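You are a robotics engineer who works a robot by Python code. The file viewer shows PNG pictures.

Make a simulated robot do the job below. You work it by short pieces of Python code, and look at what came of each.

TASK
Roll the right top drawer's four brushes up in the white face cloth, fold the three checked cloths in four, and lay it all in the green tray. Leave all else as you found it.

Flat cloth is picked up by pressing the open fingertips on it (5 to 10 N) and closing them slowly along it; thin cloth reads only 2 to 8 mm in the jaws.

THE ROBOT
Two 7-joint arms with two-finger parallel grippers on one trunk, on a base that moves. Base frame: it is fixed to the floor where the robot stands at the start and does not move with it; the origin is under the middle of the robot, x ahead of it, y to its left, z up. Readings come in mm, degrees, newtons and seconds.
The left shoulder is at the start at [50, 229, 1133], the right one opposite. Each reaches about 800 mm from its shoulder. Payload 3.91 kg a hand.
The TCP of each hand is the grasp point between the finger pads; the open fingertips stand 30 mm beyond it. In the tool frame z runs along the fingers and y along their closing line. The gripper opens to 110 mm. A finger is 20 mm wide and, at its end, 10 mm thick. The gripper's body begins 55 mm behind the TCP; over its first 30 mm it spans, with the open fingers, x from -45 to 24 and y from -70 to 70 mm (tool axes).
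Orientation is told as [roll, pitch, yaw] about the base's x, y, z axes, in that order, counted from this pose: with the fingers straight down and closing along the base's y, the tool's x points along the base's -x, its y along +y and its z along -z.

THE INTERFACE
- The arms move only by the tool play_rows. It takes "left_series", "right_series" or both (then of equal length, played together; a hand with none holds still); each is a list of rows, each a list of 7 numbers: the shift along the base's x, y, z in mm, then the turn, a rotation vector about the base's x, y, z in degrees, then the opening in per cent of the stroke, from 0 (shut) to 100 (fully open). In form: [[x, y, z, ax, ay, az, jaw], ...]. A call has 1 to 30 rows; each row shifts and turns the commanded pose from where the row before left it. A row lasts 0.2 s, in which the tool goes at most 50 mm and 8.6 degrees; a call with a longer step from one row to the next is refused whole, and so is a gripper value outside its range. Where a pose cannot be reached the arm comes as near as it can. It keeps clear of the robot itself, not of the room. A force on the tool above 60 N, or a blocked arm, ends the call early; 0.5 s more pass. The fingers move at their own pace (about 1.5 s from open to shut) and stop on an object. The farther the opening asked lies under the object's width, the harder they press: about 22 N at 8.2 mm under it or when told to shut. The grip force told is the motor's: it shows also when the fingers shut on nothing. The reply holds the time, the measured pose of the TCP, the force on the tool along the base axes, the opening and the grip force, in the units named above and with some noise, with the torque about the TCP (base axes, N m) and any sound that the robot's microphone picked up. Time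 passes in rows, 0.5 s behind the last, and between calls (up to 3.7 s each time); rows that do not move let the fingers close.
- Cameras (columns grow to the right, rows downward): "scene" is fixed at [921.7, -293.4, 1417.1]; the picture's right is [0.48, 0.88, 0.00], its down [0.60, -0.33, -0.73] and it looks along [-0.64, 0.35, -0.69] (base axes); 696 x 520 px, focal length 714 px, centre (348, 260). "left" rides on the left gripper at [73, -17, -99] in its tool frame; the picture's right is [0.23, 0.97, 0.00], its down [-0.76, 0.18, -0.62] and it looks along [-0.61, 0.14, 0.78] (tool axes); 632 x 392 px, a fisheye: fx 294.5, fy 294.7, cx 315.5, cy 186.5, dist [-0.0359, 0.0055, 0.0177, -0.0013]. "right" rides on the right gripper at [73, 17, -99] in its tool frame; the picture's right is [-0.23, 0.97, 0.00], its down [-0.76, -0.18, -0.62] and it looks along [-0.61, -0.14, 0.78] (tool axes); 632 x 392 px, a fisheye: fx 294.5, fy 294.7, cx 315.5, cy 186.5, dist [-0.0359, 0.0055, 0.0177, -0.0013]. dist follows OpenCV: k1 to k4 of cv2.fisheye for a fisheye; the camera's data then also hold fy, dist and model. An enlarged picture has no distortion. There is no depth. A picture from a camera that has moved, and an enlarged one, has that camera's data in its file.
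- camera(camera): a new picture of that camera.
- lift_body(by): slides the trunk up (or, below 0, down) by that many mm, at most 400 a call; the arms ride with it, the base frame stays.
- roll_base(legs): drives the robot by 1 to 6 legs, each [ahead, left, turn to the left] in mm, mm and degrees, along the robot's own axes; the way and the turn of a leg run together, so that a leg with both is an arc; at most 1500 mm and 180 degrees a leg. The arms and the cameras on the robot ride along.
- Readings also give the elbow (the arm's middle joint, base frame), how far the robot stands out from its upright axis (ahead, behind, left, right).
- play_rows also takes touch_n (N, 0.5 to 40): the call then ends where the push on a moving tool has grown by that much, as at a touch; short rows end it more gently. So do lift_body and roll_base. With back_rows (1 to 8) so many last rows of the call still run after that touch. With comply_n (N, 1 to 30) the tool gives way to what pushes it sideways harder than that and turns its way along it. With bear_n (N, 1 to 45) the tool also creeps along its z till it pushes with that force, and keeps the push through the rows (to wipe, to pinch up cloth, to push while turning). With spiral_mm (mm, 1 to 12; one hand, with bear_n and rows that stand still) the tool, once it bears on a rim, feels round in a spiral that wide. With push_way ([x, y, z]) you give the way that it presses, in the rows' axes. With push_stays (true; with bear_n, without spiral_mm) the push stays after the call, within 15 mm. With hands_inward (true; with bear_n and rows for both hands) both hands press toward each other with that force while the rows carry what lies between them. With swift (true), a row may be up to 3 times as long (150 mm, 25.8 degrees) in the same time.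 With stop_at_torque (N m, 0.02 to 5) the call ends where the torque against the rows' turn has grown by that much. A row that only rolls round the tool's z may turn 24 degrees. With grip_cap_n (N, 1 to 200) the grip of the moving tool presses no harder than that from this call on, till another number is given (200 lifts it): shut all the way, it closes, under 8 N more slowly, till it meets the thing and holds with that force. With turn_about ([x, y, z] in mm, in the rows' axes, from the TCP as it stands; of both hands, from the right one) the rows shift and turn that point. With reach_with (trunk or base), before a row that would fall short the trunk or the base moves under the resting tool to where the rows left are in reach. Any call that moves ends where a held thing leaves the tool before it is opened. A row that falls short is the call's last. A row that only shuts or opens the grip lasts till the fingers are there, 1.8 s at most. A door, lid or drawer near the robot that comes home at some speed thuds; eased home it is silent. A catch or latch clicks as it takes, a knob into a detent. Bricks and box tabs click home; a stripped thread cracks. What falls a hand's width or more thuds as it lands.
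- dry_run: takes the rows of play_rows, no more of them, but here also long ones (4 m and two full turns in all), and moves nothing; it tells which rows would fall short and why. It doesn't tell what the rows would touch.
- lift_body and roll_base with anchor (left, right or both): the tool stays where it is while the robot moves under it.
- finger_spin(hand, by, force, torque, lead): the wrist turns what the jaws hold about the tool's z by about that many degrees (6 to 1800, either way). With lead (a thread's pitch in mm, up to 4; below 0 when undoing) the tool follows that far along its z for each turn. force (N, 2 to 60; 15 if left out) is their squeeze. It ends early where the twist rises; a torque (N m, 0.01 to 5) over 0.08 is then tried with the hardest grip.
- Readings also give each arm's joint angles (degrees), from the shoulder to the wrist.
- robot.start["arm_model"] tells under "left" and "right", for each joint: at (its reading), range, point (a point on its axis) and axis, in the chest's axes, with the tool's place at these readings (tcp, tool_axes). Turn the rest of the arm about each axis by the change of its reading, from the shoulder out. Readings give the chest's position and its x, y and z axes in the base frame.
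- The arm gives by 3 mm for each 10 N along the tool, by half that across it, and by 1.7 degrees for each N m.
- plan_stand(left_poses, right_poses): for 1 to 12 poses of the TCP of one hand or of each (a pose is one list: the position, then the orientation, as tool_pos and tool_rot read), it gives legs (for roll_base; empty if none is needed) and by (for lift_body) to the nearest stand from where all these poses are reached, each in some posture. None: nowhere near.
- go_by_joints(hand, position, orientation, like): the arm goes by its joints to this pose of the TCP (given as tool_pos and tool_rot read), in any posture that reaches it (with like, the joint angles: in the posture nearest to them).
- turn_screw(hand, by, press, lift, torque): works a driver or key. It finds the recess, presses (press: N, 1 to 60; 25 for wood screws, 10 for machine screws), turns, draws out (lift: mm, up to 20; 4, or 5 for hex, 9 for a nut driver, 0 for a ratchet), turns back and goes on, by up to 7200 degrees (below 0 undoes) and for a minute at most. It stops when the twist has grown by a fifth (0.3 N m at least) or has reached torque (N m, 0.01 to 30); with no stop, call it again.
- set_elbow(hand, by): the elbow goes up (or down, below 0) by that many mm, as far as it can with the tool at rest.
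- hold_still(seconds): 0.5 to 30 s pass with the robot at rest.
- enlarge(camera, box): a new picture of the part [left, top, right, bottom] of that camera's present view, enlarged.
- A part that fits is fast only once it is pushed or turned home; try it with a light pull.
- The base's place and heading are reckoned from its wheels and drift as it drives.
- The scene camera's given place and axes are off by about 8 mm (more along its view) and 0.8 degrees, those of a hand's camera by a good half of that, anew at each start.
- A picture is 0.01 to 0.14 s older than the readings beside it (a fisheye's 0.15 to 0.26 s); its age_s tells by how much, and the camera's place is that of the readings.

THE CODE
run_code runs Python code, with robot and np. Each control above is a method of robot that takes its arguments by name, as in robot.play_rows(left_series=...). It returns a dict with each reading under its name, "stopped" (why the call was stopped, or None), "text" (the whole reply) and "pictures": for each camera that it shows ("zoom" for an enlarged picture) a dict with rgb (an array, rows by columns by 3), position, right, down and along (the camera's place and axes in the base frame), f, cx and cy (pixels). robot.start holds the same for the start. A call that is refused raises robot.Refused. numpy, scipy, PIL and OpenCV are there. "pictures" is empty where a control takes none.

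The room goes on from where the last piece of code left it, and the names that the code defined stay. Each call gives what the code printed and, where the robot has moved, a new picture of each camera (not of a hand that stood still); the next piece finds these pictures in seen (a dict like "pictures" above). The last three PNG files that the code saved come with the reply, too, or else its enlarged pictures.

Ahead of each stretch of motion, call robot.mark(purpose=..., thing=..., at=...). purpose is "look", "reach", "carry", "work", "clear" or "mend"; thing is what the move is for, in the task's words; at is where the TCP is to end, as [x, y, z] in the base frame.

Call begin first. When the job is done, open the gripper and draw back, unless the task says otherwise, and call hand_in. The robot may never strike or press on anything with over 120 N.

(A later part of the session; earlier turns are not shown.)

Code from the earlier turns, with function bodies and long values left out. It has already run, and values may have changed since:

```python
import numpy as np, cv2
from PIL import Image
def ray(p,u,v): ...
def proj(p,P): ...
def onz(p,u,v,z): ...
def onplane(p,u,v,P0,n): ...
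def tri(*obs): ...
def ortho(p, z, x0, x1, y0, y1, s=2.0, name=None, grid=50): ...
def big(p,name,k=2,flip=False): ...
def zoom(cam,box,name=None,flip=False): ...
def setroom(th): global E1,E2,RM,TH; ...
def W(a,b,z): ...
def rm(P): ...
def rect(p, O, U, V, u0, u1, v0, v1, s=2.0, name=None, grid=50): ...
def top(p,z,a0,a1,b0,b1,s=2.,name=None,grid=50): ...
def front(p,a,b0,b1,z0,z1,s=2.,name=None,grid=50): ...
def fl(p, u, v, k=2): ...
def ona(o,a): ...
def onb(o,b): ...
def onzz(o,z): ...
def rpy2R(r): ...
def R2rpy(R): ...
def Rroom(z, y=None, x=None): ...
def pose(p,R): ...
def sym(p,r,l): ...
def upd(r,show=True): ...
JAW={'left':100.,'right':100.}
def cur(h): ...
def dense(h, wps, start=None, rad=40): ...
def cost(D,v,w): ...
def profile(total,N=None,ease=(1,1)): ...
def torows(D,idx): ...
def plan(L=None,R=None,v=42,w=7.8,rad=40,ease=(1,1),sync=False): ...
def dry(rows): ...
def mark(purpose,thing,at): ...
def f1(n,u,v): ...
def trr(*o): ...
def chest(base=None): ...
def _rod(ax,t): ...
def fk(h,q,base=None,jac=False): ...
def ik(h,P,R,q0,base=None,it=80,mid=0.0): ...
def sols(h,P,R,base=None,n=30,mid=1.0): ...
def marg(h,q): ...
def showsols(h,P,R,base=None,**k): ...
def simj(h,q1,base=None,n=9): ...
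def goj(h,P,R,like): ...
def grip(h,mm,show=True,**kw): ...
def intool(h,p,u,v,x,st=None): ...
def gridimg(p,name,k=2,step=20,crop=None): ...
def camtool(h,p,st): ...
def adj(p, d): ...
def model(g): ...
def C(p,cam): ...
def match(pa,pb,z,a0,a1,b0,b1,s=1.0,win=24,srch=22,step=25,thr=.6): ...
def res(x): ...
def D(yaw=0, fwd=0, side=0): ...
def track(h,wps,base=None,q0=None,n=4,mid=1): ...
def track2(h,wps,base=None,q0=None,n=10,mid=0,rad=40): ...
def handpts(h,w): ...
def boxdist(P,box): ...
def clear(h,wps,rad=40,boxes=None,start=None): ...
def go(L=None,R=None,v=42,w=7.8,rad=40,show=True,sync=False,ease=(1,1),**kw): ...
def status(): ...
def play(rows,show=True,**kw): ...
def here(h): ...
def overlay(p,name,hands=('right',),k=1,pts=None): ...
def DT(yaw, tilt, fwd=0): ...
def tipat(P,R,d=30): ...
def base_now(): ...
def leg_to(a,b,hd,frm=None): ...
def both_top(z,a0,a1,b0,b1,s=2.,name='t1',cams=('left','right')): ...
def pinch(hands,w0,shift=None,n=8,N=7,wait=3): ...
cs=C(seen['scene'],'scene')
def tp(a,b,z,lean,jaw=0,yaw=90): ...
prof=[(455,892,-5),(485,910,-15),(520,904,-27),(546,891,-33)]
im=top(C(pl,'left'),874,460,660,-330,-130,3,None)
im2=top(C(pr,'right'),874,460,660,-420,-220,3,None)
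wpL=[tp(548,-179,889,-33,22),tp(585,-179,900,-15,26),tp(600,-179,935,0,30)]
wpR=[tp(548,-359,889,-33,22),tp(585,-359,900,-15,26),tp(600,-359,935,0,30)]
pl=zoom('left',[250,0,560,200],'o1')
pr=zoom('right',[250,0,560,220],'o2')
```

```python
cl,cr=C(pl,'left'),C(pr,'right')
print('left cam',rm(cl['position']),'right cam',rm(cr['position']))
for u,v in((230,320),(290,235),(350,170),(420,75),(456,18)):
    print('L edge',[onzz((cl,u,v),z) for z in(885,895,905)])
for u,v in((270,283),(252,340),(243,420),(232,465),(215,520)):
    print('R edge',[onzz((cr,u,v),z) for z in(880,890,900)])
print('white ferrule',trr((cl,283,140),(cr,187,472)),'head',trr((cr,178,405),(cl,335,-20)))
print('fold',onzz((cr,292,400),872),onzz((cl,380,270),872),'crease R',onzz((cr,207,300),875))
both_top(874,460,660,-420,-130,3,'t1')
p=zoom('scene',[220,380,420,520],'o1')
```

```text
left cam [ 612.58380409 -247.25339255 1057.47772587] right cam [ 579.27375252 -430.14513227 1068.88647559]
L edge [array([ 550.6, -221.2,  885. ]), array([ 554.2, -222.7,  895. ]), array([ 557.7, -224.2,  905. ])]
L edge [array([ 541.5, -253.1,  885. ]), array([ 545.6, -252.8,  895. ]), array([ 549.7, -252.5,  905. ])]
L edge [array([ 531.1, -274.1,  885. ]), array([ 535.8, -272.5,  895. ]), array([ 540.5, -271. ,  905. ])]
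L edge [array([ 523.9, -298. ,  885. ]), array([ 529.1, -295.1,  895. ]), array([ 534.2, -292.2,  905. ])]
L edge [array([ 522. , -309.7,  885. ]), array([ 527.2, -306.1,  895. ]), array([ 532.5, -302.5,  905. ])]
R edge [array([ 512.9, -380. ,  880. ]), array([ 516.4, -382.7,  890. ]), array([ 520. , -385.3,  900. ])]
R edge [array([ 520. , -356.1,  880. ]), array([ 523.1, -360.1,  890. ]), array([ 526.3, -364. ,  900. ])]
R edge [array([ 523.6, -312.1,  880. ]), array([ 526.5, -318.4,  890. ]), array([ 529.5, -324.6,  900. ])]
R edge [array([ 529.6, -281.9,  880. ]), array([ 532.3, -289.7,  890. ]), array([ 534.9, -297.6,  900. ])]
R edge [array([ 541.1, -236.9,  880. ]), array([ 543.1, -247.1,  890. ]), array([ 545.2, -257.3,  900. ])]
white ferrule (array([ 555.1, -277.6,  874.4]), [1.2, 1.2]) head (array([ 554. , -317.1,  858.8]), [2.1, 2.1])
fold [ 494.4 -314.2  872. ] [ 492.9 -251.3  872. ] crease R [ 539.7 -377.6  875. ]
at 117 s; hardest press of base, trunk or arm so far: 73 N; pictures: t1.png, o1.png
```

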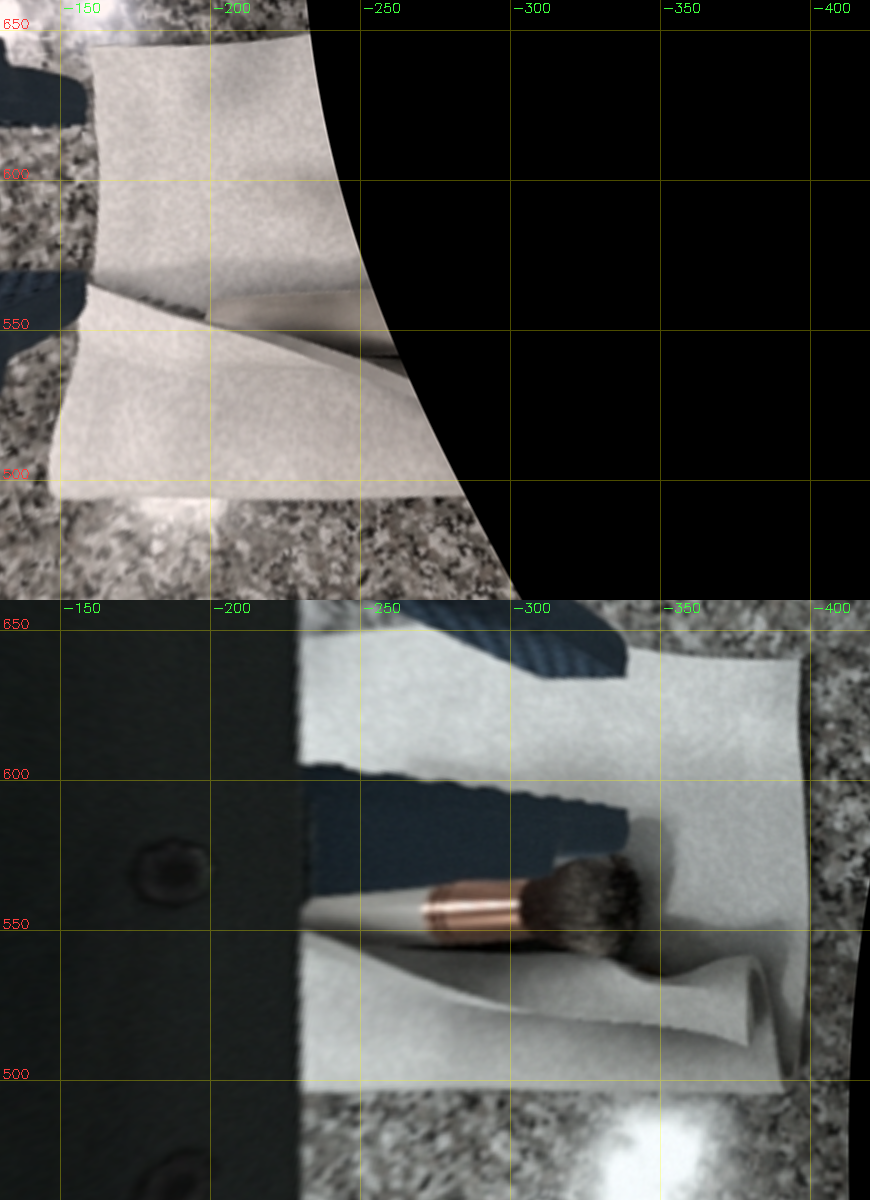

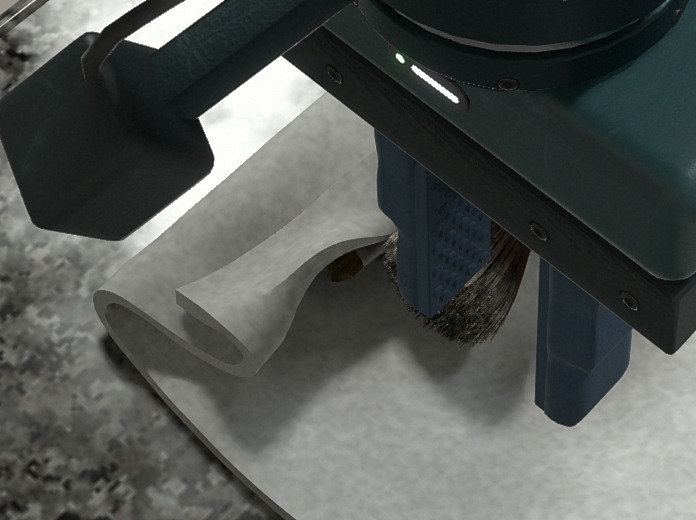

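```python
mark('mend','white face cloth',(528,-290,917))
wpL=[((415,-105,965),D(-30),34)]
wpR=[((545,-310,960),D(90),34),((526,-289,935),D(90),34),((526,-289,917.5),D(90),34)]
Q,E=track2('left',wpL); print(E.max(),Q[-1].round())
rows=plan(L=wpL,R=wpR[:2]); 
# the right hand waits until the left one has made room
n=len(rows['left_series']); k=5; rr=plan(R=wpR[:2],v=20)['right_series']
rows['right_series']=[[0,0,0,0,0,0,JAW['right']]]*(n-len(rr))+rr
d=dry(rows)
if 'every row' in d['text']: r=play(rows)
pr=zoom('right',[220,20,420,220],'o2'); pl=zoom('left',[150,60,450,260],'o1')
```

```text
0.00700423726770866 [ 101.   42. -112.  125.  -92.   74. -128.]
18 rows: every row is in reach
t=120.5
 left: [ 414.9 -104.8  965.6] z[-0.   -0.01 -1.  ] y[ 0.5   0.87 -0.01] F[-0.1 -0.1  0.4] w=33.8 g=0.0 q=[101, 43, -111, 125, -91, 74, -129] elb=[ 352.  178. 1238.]
 right: [ 525.8 -288.5  934.2] z[ 0.   -0.01 -1.  ] y[-1. -0. -0.] F[-0.2 -0.3  0. ] w=33.8 g=0.1 q=[90, 19, -104, 91, 90, -76, -18] elb=[ 416. -558. 1196.]
 chest [  65. -248. 1199.] hd 0.1
at 121 s; hardest press of base, trunk or arm so far: 73 N; pictures: scene, right, left, o2.png, o1.png
```

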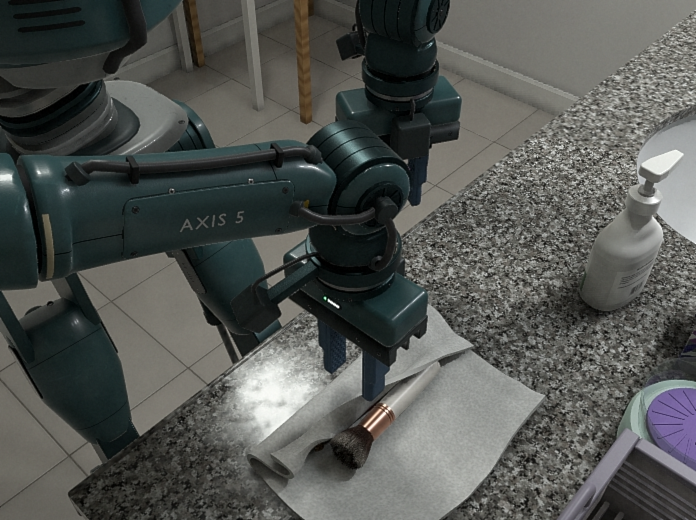

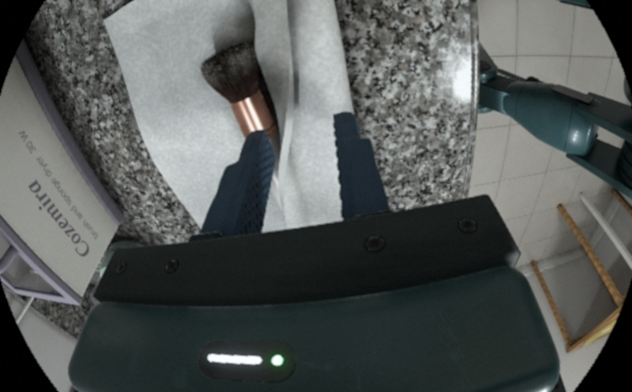

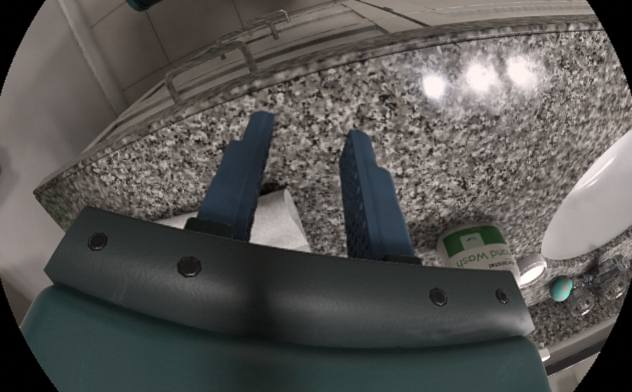

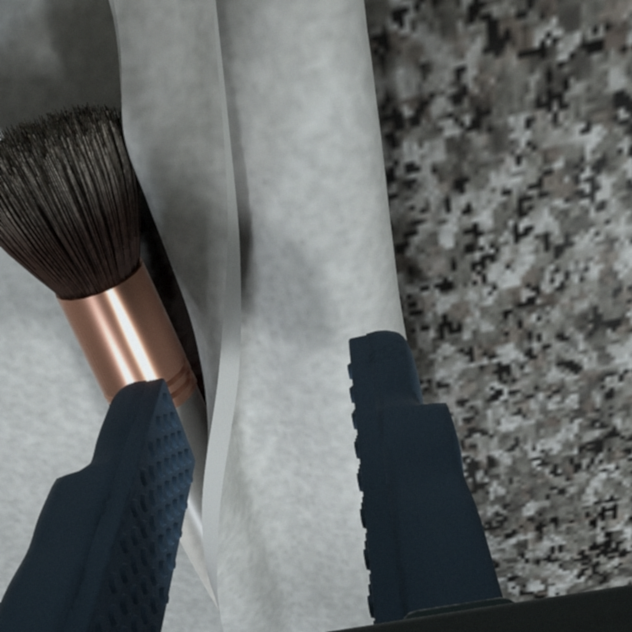

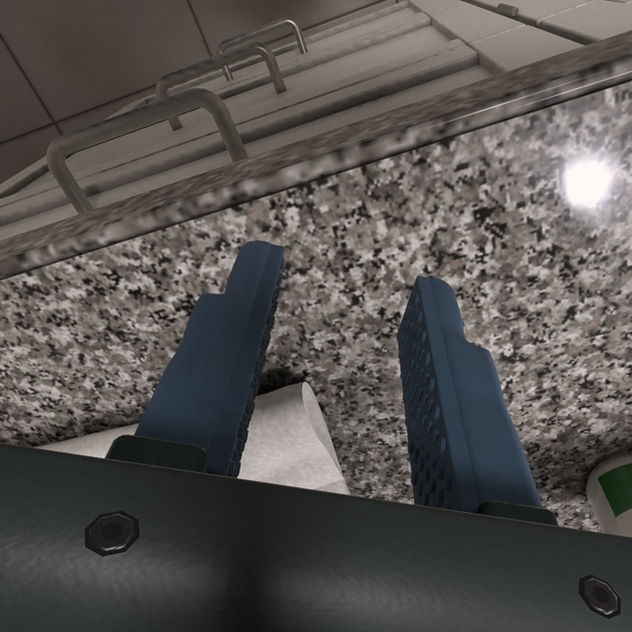

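```python
c=C(pr,'right'); print([onzz((c,230,345),z) for z in(885,890,895,900,905)])
r=play(plan(R=[((525,-288,914),D(90),34)],v=5,ease=(0,0)),touch_n=1.5)
d=RM@np.array([2.,0,0]); r=play({'right_series':[[*map(float,d),0,0,0,34*(1-(i+1)/5)/1.1] for i in range(5)]+[[0,0,0,0,0,0,0]]})
pr=zoom('right',[220,20,420,220],'o2')
```

```text
[array([ 534.1, -292.8,  885. ]), array([ 533.1, -294.9,  890. ]), array([ 532.1, -297.1,  895. ]), array([ 531.1, -299.3,  900. ]), array([ 530.1, -301.4,  905. ])]
t=122.4 STOP: stopped in row 5 (right hand): the force on the tool changed by as much as was asked; the commanded pose now lies on the row's line, as far along as the tool got
 left: [ 415.3 -105.1  964.1] z[-0.   -0.01 -1.  ] y[ 0.5   0.87 -0.01] F[-0.2  0.1  0.3] w=33.8 g=0.0 q=[101, 43, -112, 125, -92, 74, -129] elb=[ 352.  178. 1238.]
 right: [ 525.5 -288.3  913.8] z[ 0.01  0.   -1.  ] y[-1.    0.   -0.01] F[-0.1 -0.1  1.5] w=33.8 g=0.0 q=[89, 18, -106, 90, 89, -74, -18] elb=[ 415. -556. 1188.]
 chest [  65. -248. 1200.] hd 0.1
t=123.9
 left: [ 415.5 -105.1  964.2] z[-0.   -0.01 -1.  ] y[ 0.5   0.87 -0.01] F[-0.3  0.1  0.3] w=33.8 g=0.1 q=[101, 43, -112, 125, -91, 74, -129] elb=[ 352.  178. 1238.]
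 right: [ 534.6 -287.8  914.2] z[ 0.  0. -1.] y[-1.  0. -0.] F[-0.2 -0.2  0.1] w=2.7 g=21.6 q=[88, 18, -105, 87, 89, -74, -20] elb=[ 416. -553. 1187.]
 chest [  65. -248. 1200.] hd 0.1
at 124 s; hardest press of base, trunk or arm so far: 73 N; pictures: scene, right, o2.png
```

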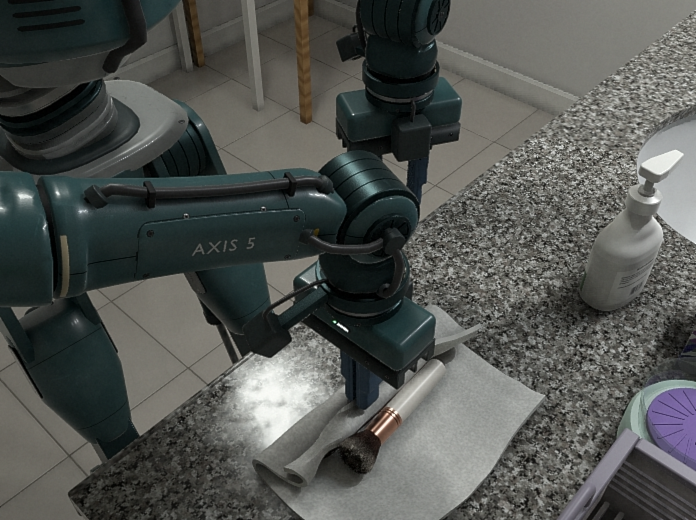

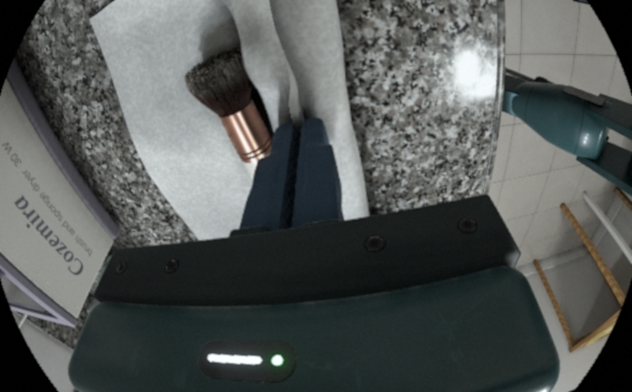

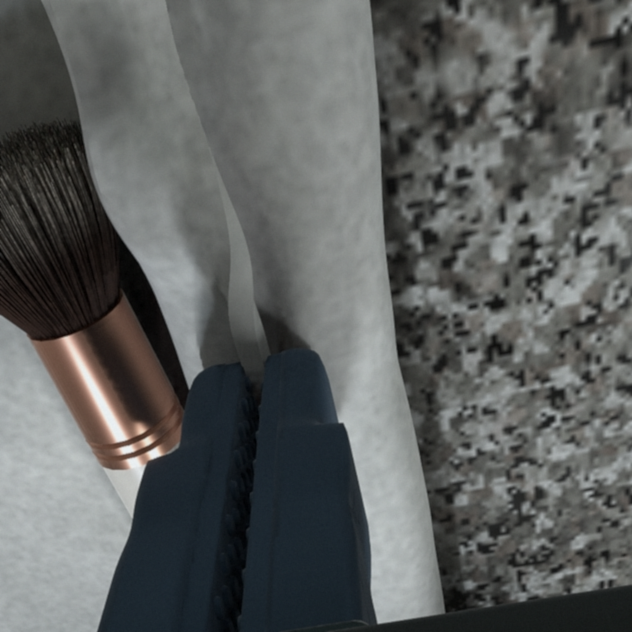

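```python
c=C(pr,'right'); print('white',onzz((c,110,390),875),onzz((c,80,325),875))
wp=[tp(543,-286,904,-8),tp(580,-284,904,-18),tp(590,-284,882,-15)]
Q,E=track2('right',wp); print(E.max().round(1),Q[-1].round())
mark('work','white face cloth',wp[-1][0])
r=go(R=wp,v=12,w=4,rad=15)
pr=zoom('right',[160,0,420,220],'o2'); p=zoom('scene',[220,290,540,520],'o1')
```

```text
white [ 567.6 -292.   875. ] [ 568.1 -306.6  875. ]
0.2 [  83.    3. -101.   47.  104.  -88.  -47.]
t=126.1
 left: [ 415.2 -105.1  964.2] z[-0.   -0.01 -1.  ] y[ 0.5   0.87 -0.01] F[-0.2  0.1  0.3] w=33.8 g=0.1 q=[101, 43, -112, 125, -92, 74, -129] elb=[ 352.  178. 1238.]
 right: [ 598.5 -284.1  912.8] z[-0.26  0.   -0.97] y[-0.97  0.    0.26] F[ 1.2 -0.1  4.7] w=2.6 g=21.8 q=[83, 3, -100, 47, 103, -89, -47] elb=[ 423. -473. 1159.]
 chest [  65. -248. 1200.] hd 0.1
at 126 s; hardest press of base, trunk or arm so far: 73 N; pictures: scene, right, o2.png, o1.png
```

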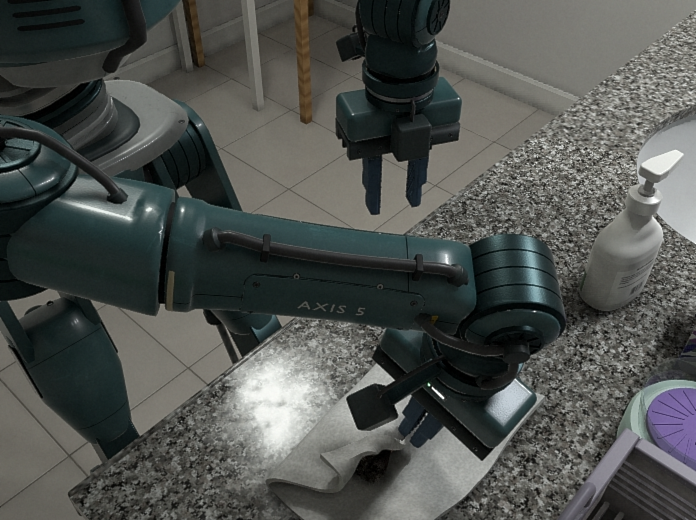

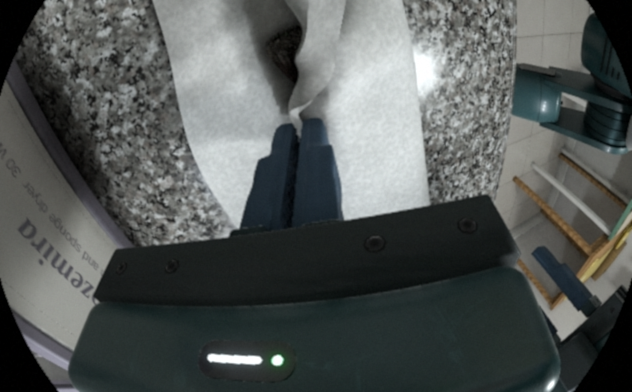

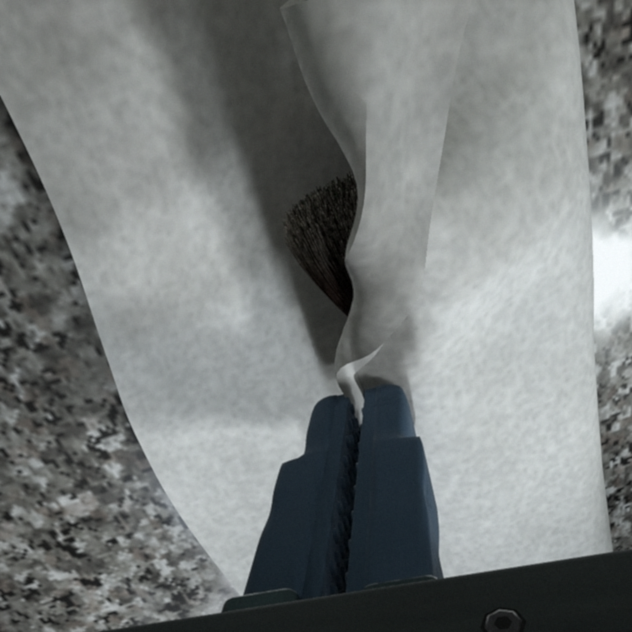

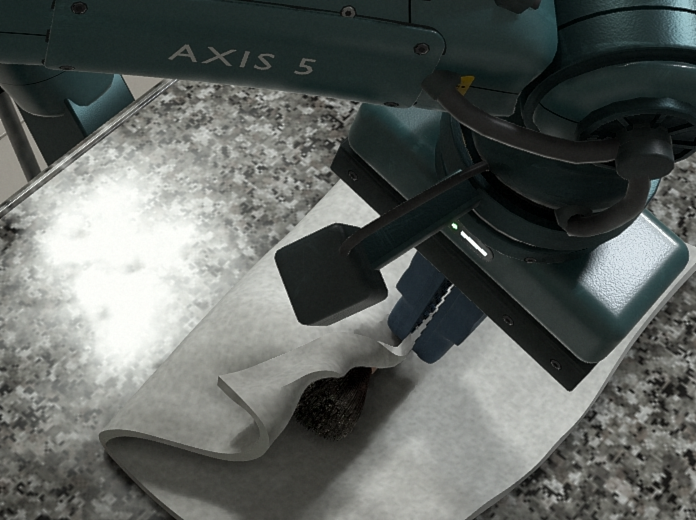

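```python
c=C(pr,'right'); print('fold',onzz((c,588,200),872),onzz((c,605,500),872),'far edge',onzz((c,60,230),862),onzz((c,150,470),862),'head far',onzz((c,285,230),880),'crease',onzz((c,358,200),893),'hem edge',onzz((c,435,180),900))
both_top(874,460,680,-420,-130,3,'t1',cams=('right',))
pl=zoom('left',[60,120,330,260],'o1',True)
```

```text
fold [ 518.  -318.6  872. ] [ 510.6 -214.3  872. ] far edge [ 645.7 -344.3  862. ] [ 656.4 -279.8  862. ] head far [ 596.6 -333.6  880. ] crease [ 581.3 -336.9  893. ] hem edge [ 566.8 -337.4  900. ]
at 126 s; hardest press of base, trunk or arm so far: 73 N; pictures: t1.png, o1.png
```

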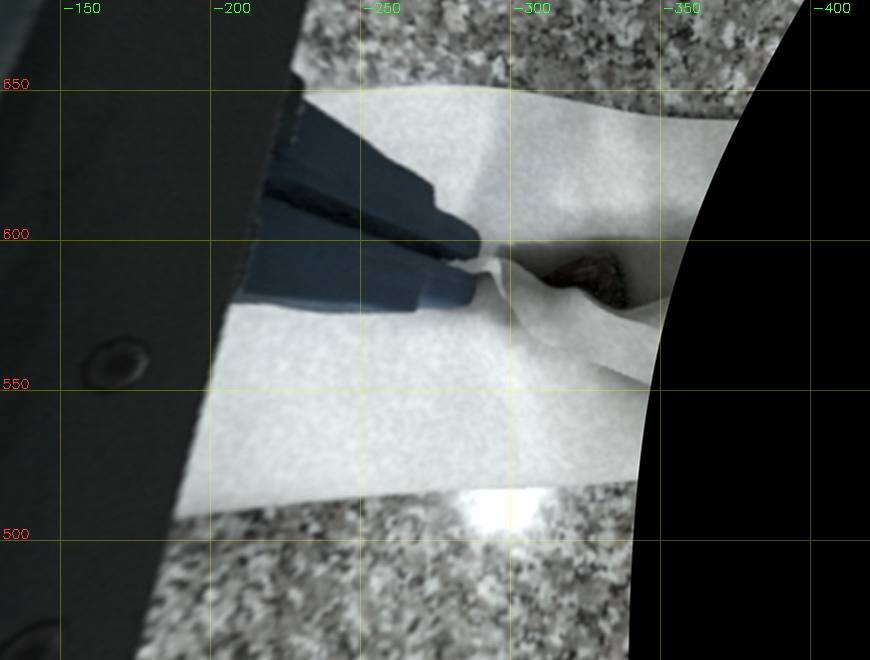

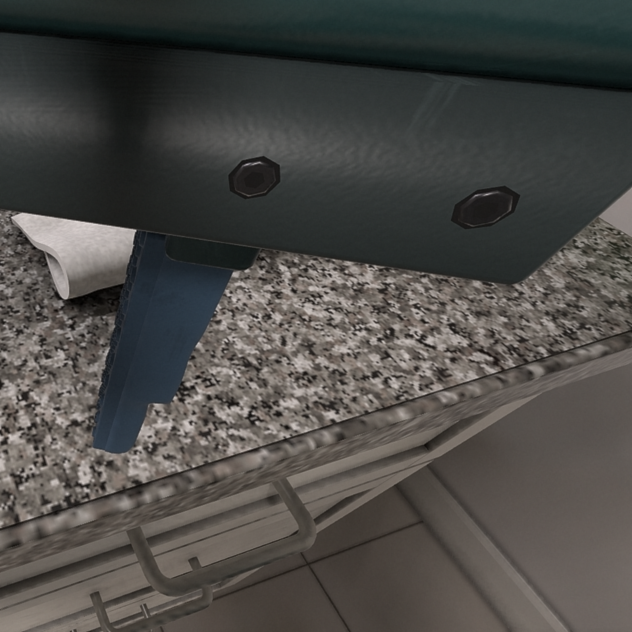

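```python
wp=[tp(594,-282,889,-13),tp(607,-281,886,-8),tp(606,-280,871,-5),tp(570,-279,871,0)]
Q,E=track2('right',wp); print(E.max().round(1),Q[-1].round())
mark('work','white face cloth',wp[-1][0])
r=go(R=wp,v=9,w=4,rad=7)
pr=zoom('right',[160,0,420,220],'o2'); p=zoom('scene',[220,290,540,520],'o1')
both_top(874,460,680,-420,-130,3,'t1',cams=('right',))
```

```text
0.1 [  86.   13. -105.   75.   90.  -74.  -27.]
t=128.4
 left: [ 415.4 -105.   964.2] z[-0.   -0.01 -1.  ] y[ 0.5   0.87 -0.01] F[-0.1  0.   0.3] w=33.8 g=0.1 q=[101, 43, -112, 125, -92, 74, -129] elb=[ 352.  178. 1238.]
 right: [ 569.3 -279.5  899.1] z[-0.  0. -1.] y[-1. -0.  0.] F[0.6 0.1 1. ] w=2.6 g=21.4 q=[86, 13, -105, 75, 90, -73, -27] elb=[ 421. -527. 1175.]
 chest [  65. -248. 1201.] hd 0.1
at 129 s; hardest press of base, trunk or arm so far: 73 N; pictures: scene, right, o2.png, o1.png, t1.png
```

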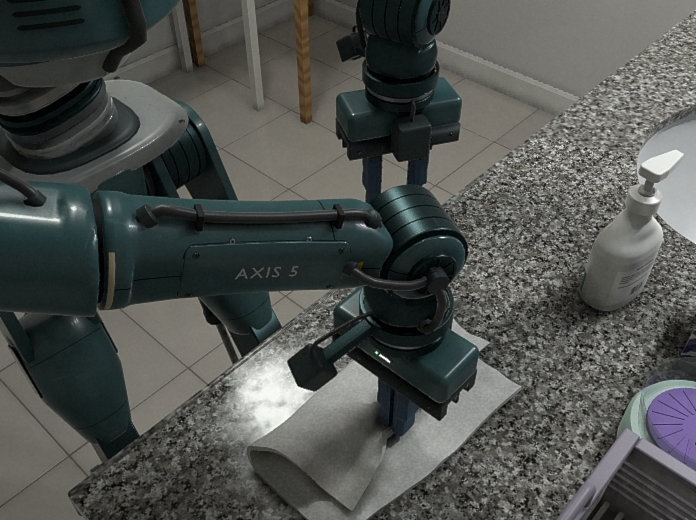

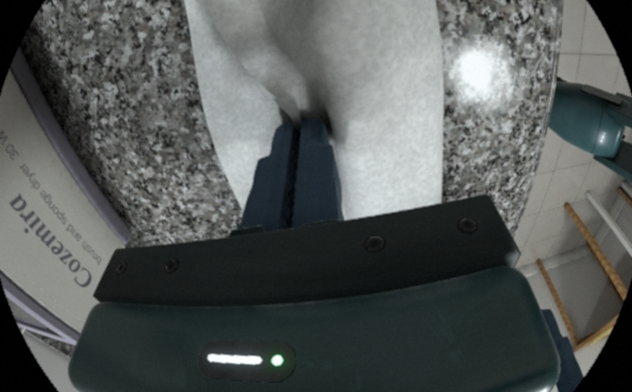

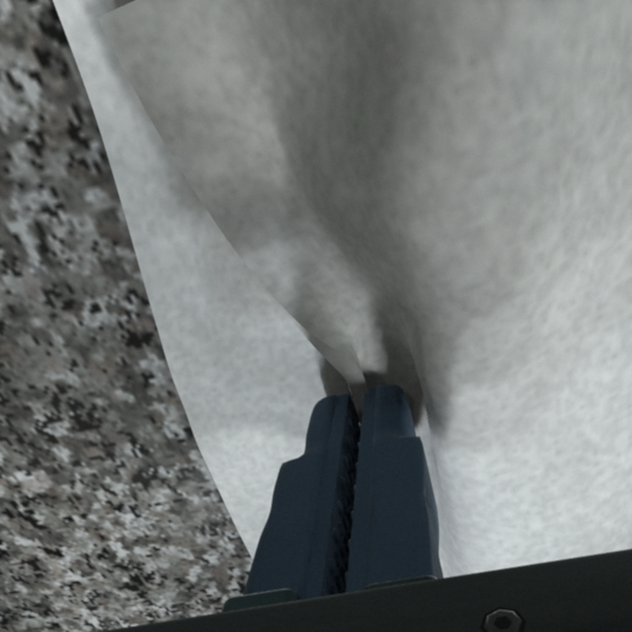

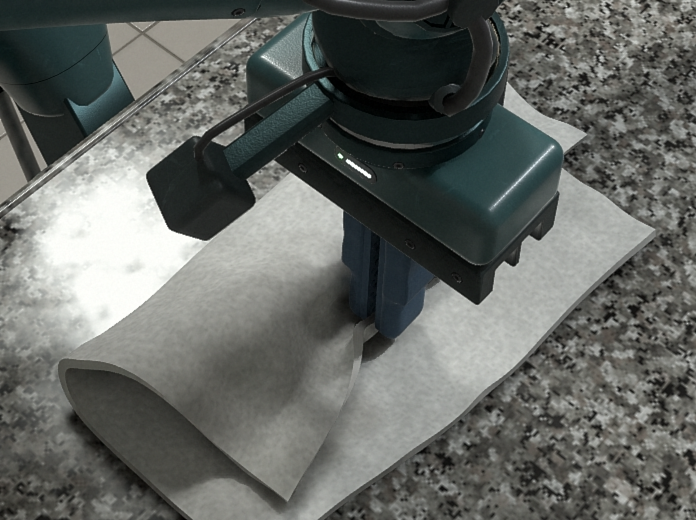

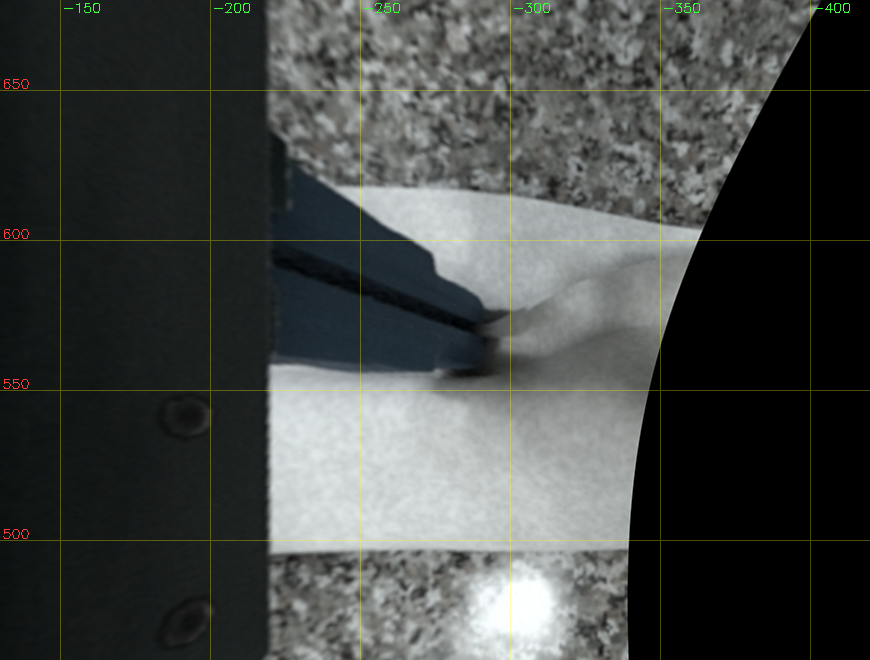

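```python
p0=here('right'); mark('work','white face cloth',(551,-264,920))
r=play({'right_series':[[*map(float,W(2,0,1)),0,0,0,12/1.1],[0,0,0,0,0,0,12/1.1]]},show=False)
r=go(R=[(p0+[3,2,36],None,12),((551,-264,934),D(90),4),((551,-264,924),D(90),4)],v=14,rad=10)
both_top(880,440,680,-420,-130,3,'t1',cams=('right',)); p=zoom('scene',[220,290,540,520],'o1')
```

```text
t=131.6
 left: [ 415.5 -105.1  964.1] z[-0.   -0.01 -1.  ] y[ 0.5   0.87 -0.01] F[0.  0.  0.4] w=33.8 g=0.1 q=[101, 43, -111, 125, -91, 74, -129] elb=[ 352.  178. 1237.]
 right: [ 550.8 -263.3  923.8] z[ 0.01 -0.01 -1.  ] y[-1.   -0.   -0.01] F[0.1 0.1 0.4] w=4.2 g=0.1 q=[90, 12, -105, 80, 92, -75, -22] elb=[ 423. -523. 1192.]
 chest [  65. -248. 1199.] hd 0.1
at 132 s; hardest press of base, trunk or arm so far: 73 N; pictures: scene, right, t1.png, o1.png
```

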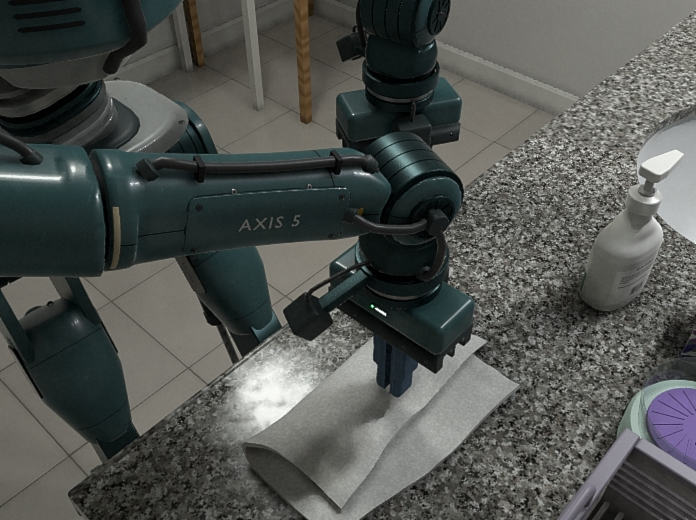

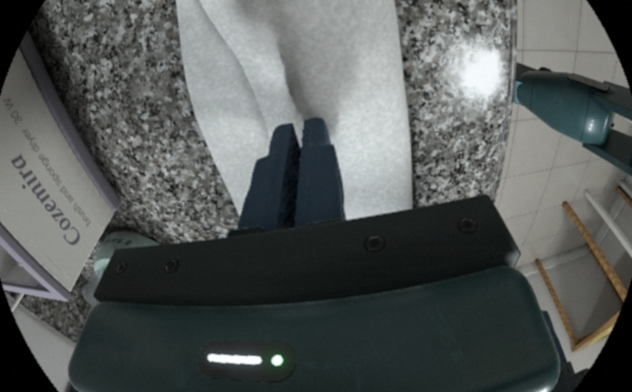

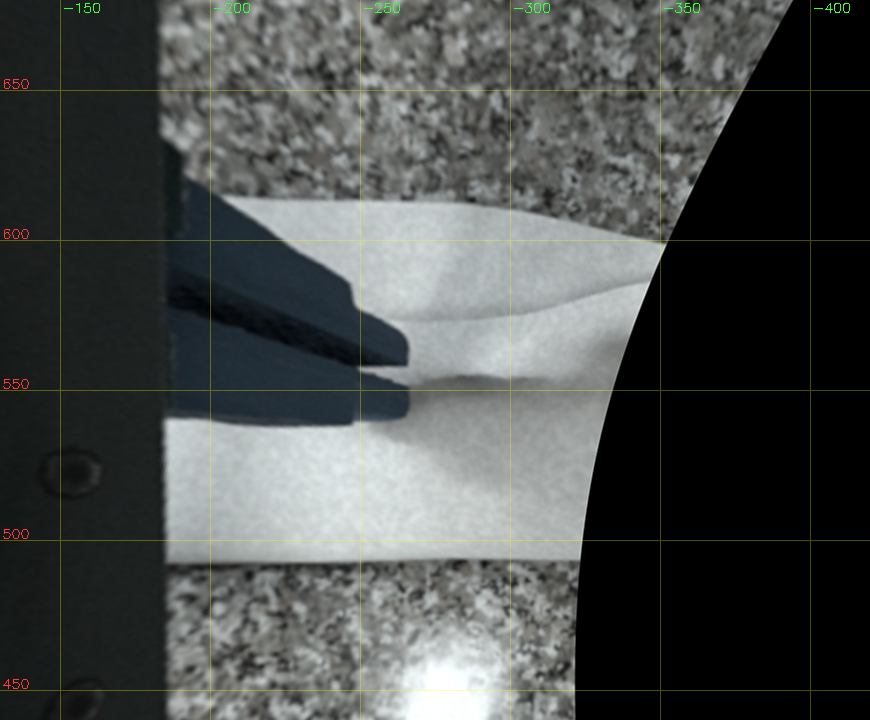

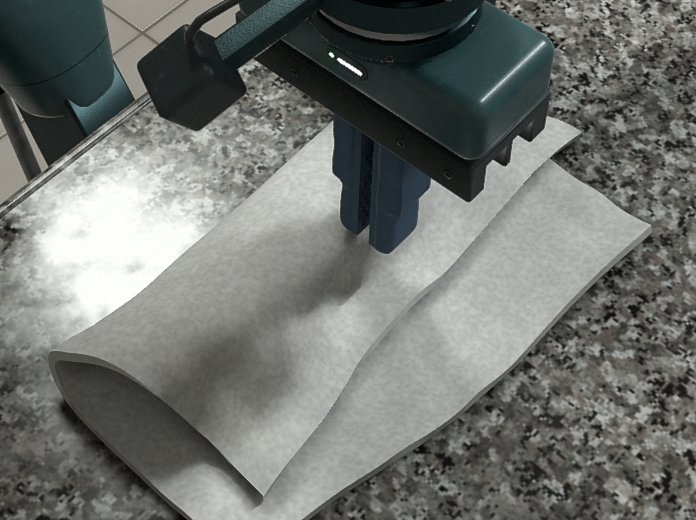

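```python
mark('work','white face cloth',(503,-264,917))
d=W(-44/11,0,0)
rows=[[*map(float,W(-4,0,-3)),0,0,0,4/1.1]]+[[0,0,0,0,0,0,4/1.1]]*3+[[*map(float,d),0,0,0,4/1.1]]*11
r=play({'right_series':rows},bear_n=4)
both_top(880,420,660,-420,-130,3,'t1',cams=('right',)); p=zoom('scene',[200,280,520,520],'o1')
```

```text
t=135.0
 left: [ 415.3 -105.   964.2] z[-0.   -0.01 -1.  ] y[ 0.5   0.87 -0.01] F[-0.1  0.   0.5] w=33.8 g=0.1 q=[101, 43, -111, 125, -91, 74, -129] elb=[ 352.  178. 1237.]
 right: [ 503.  -262.6  917.3] z[ 0.01 -0.01 -1.  ] y[-1.   -0.   -0.01] F[0.5 0.6 3.2] w=4.4 g=0.2 q=[90, 15, -106, 92, 88, -74, -12] elb=[ 420. -539. 1191.]
 chest [  65. -248. 1199.] hd 0.1
at 135 s; hardest press of base, trunk or arm so far: 73 N; pictures: scene, right, t1.png, o1.png
```

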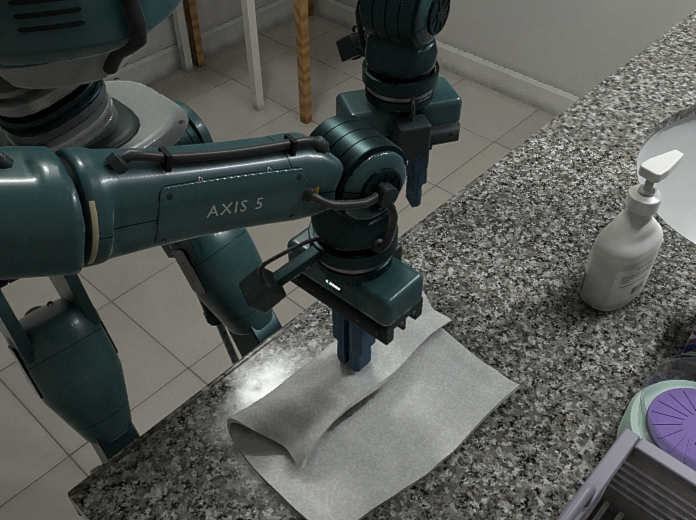

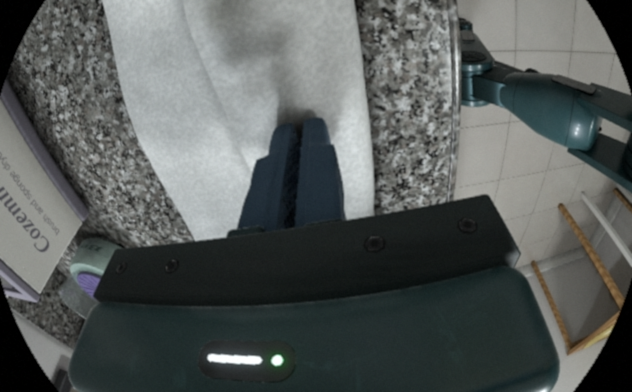

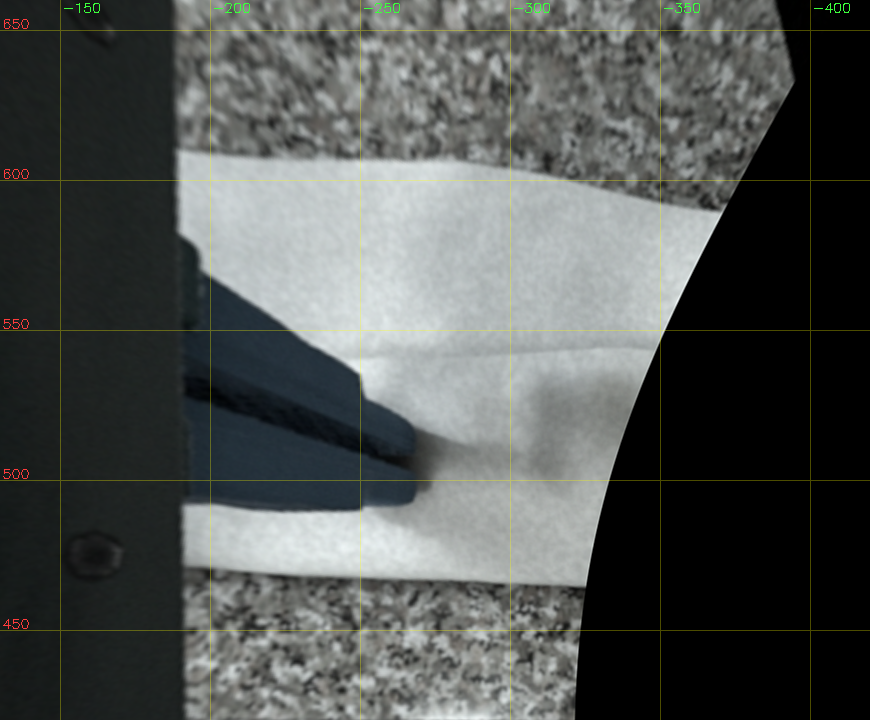

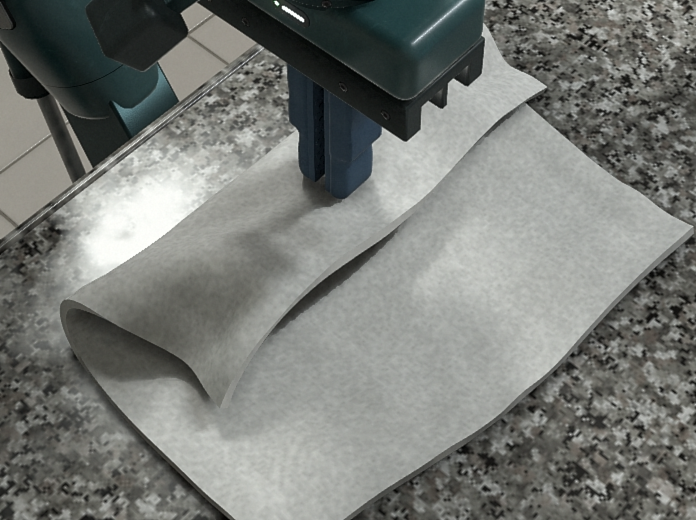

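```python
p0=here('right'); mark('reach','white face cloth, far corners',(588,-362,892))
wpR=[(p0+[0,0,25],None,8),((540,-330,950),D(90),20),((588,-364,922),D(90),20)]
wpL=[((500,-140,960),D(30),26),((603,-184,922),D(90),20)]
r=go(L=wpL,R=wpR,rad=25)
both_top(862,440,660,-430,-120,3)
```

```text
t=139.2
 left: [ 603.3 -183.5  922.2] z[ 0.  0. -1.] y[-1.  0.  0.] F[-0.2  0.2  0.4] w=21.8 g=0.0 q=[91, 14, -109, 70, -82, 73, -36] elb=[ 420.   38. 1199.]
 right: [ 587.2 -364.8  920.8] z[-0.    0.01 -1.  ] y[-1.    0.01  0.  ] F[0. 0. 0.] w=19.4 g=0.1 q=[89, 25, -105, 80, 92, -74, -35] elb=[ 404. -591. 1190.]
 chest [  65. -248. 1198.] hd 0.1
at 139 s; hardest press of base, trunk or arm so far: 73 N; pictures: scene, right, left, t1.png
```

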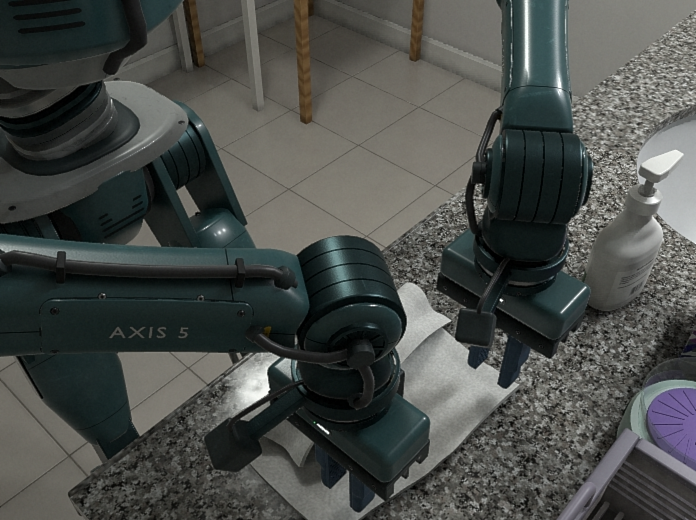

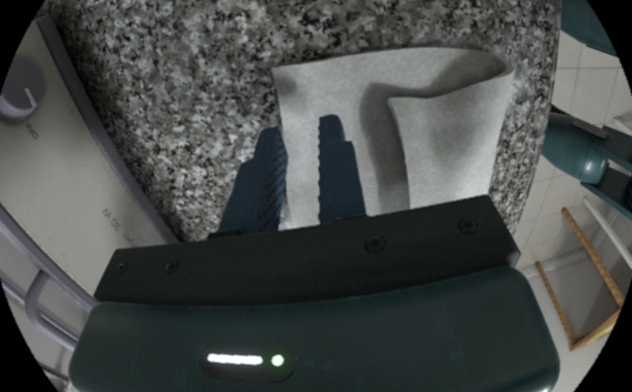

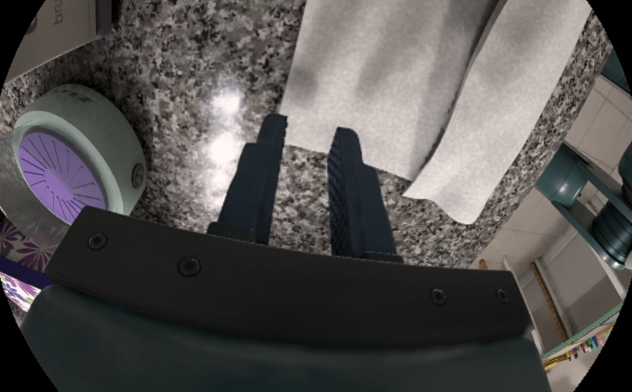

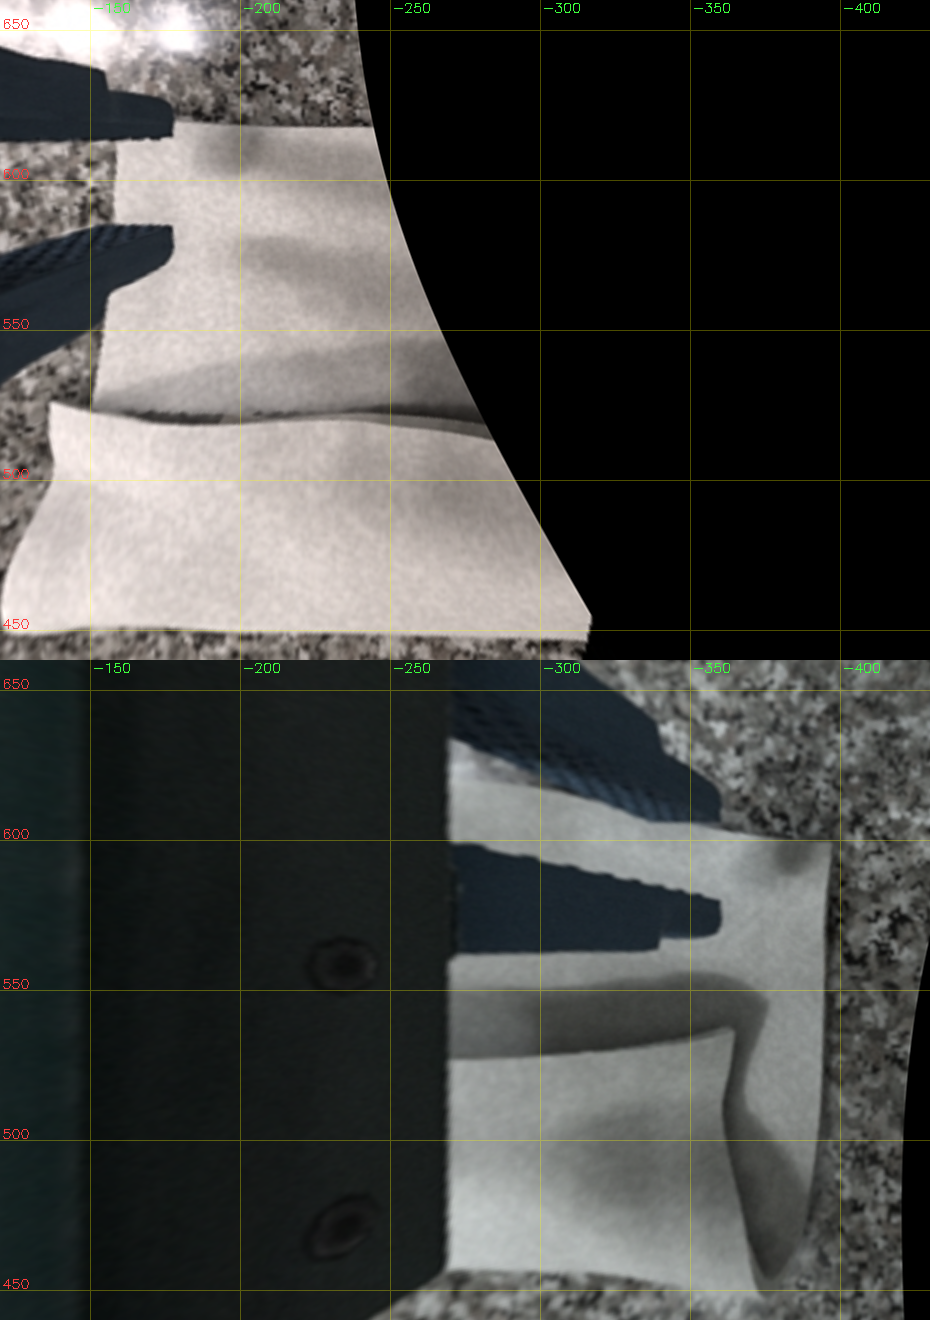

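```python
r=go(L=[((602,-184,893.5),D(90),22)],R=[((586,-364,894),D(90),22)],v=14,show=False)
mark('work','white face cloth',(594,-364,891))
r=pinch(('left','right'),22,(7,0,0),n=5,wait=4)
pl=zoom('left',[230,20,430,200],'o1'); pr=zoom('right',[220,20,420,200],'o2')
```

```text
t=143.1
 left: [ 608.4 -184.5  890.7] z[-0. -0. -1.] y[-1.  0.  0.] F[-1.7  0.7  7.1] w=3.7 g=21.8 q=[87, 12, -110, 65, -83, 71, -38] elb=[ 421.   28. 1178.]
 right: [ 592.6 -362.8  892.3] z[-0.  0. -1.] y[-1. -0.  0.] F[-1.5 -0.4  6.8] w=5.4 g=4.5 q=[86, 23, -105, 76, 90, -72, -37] elb=[ 407. -581. 1172.]
 chest [  64. -248. 1198.] hd 0.1
at 143 s; hardest press of base, trunk or arm so far: 73 N; pictures: scene, right, left, o1.png, o2.png
```

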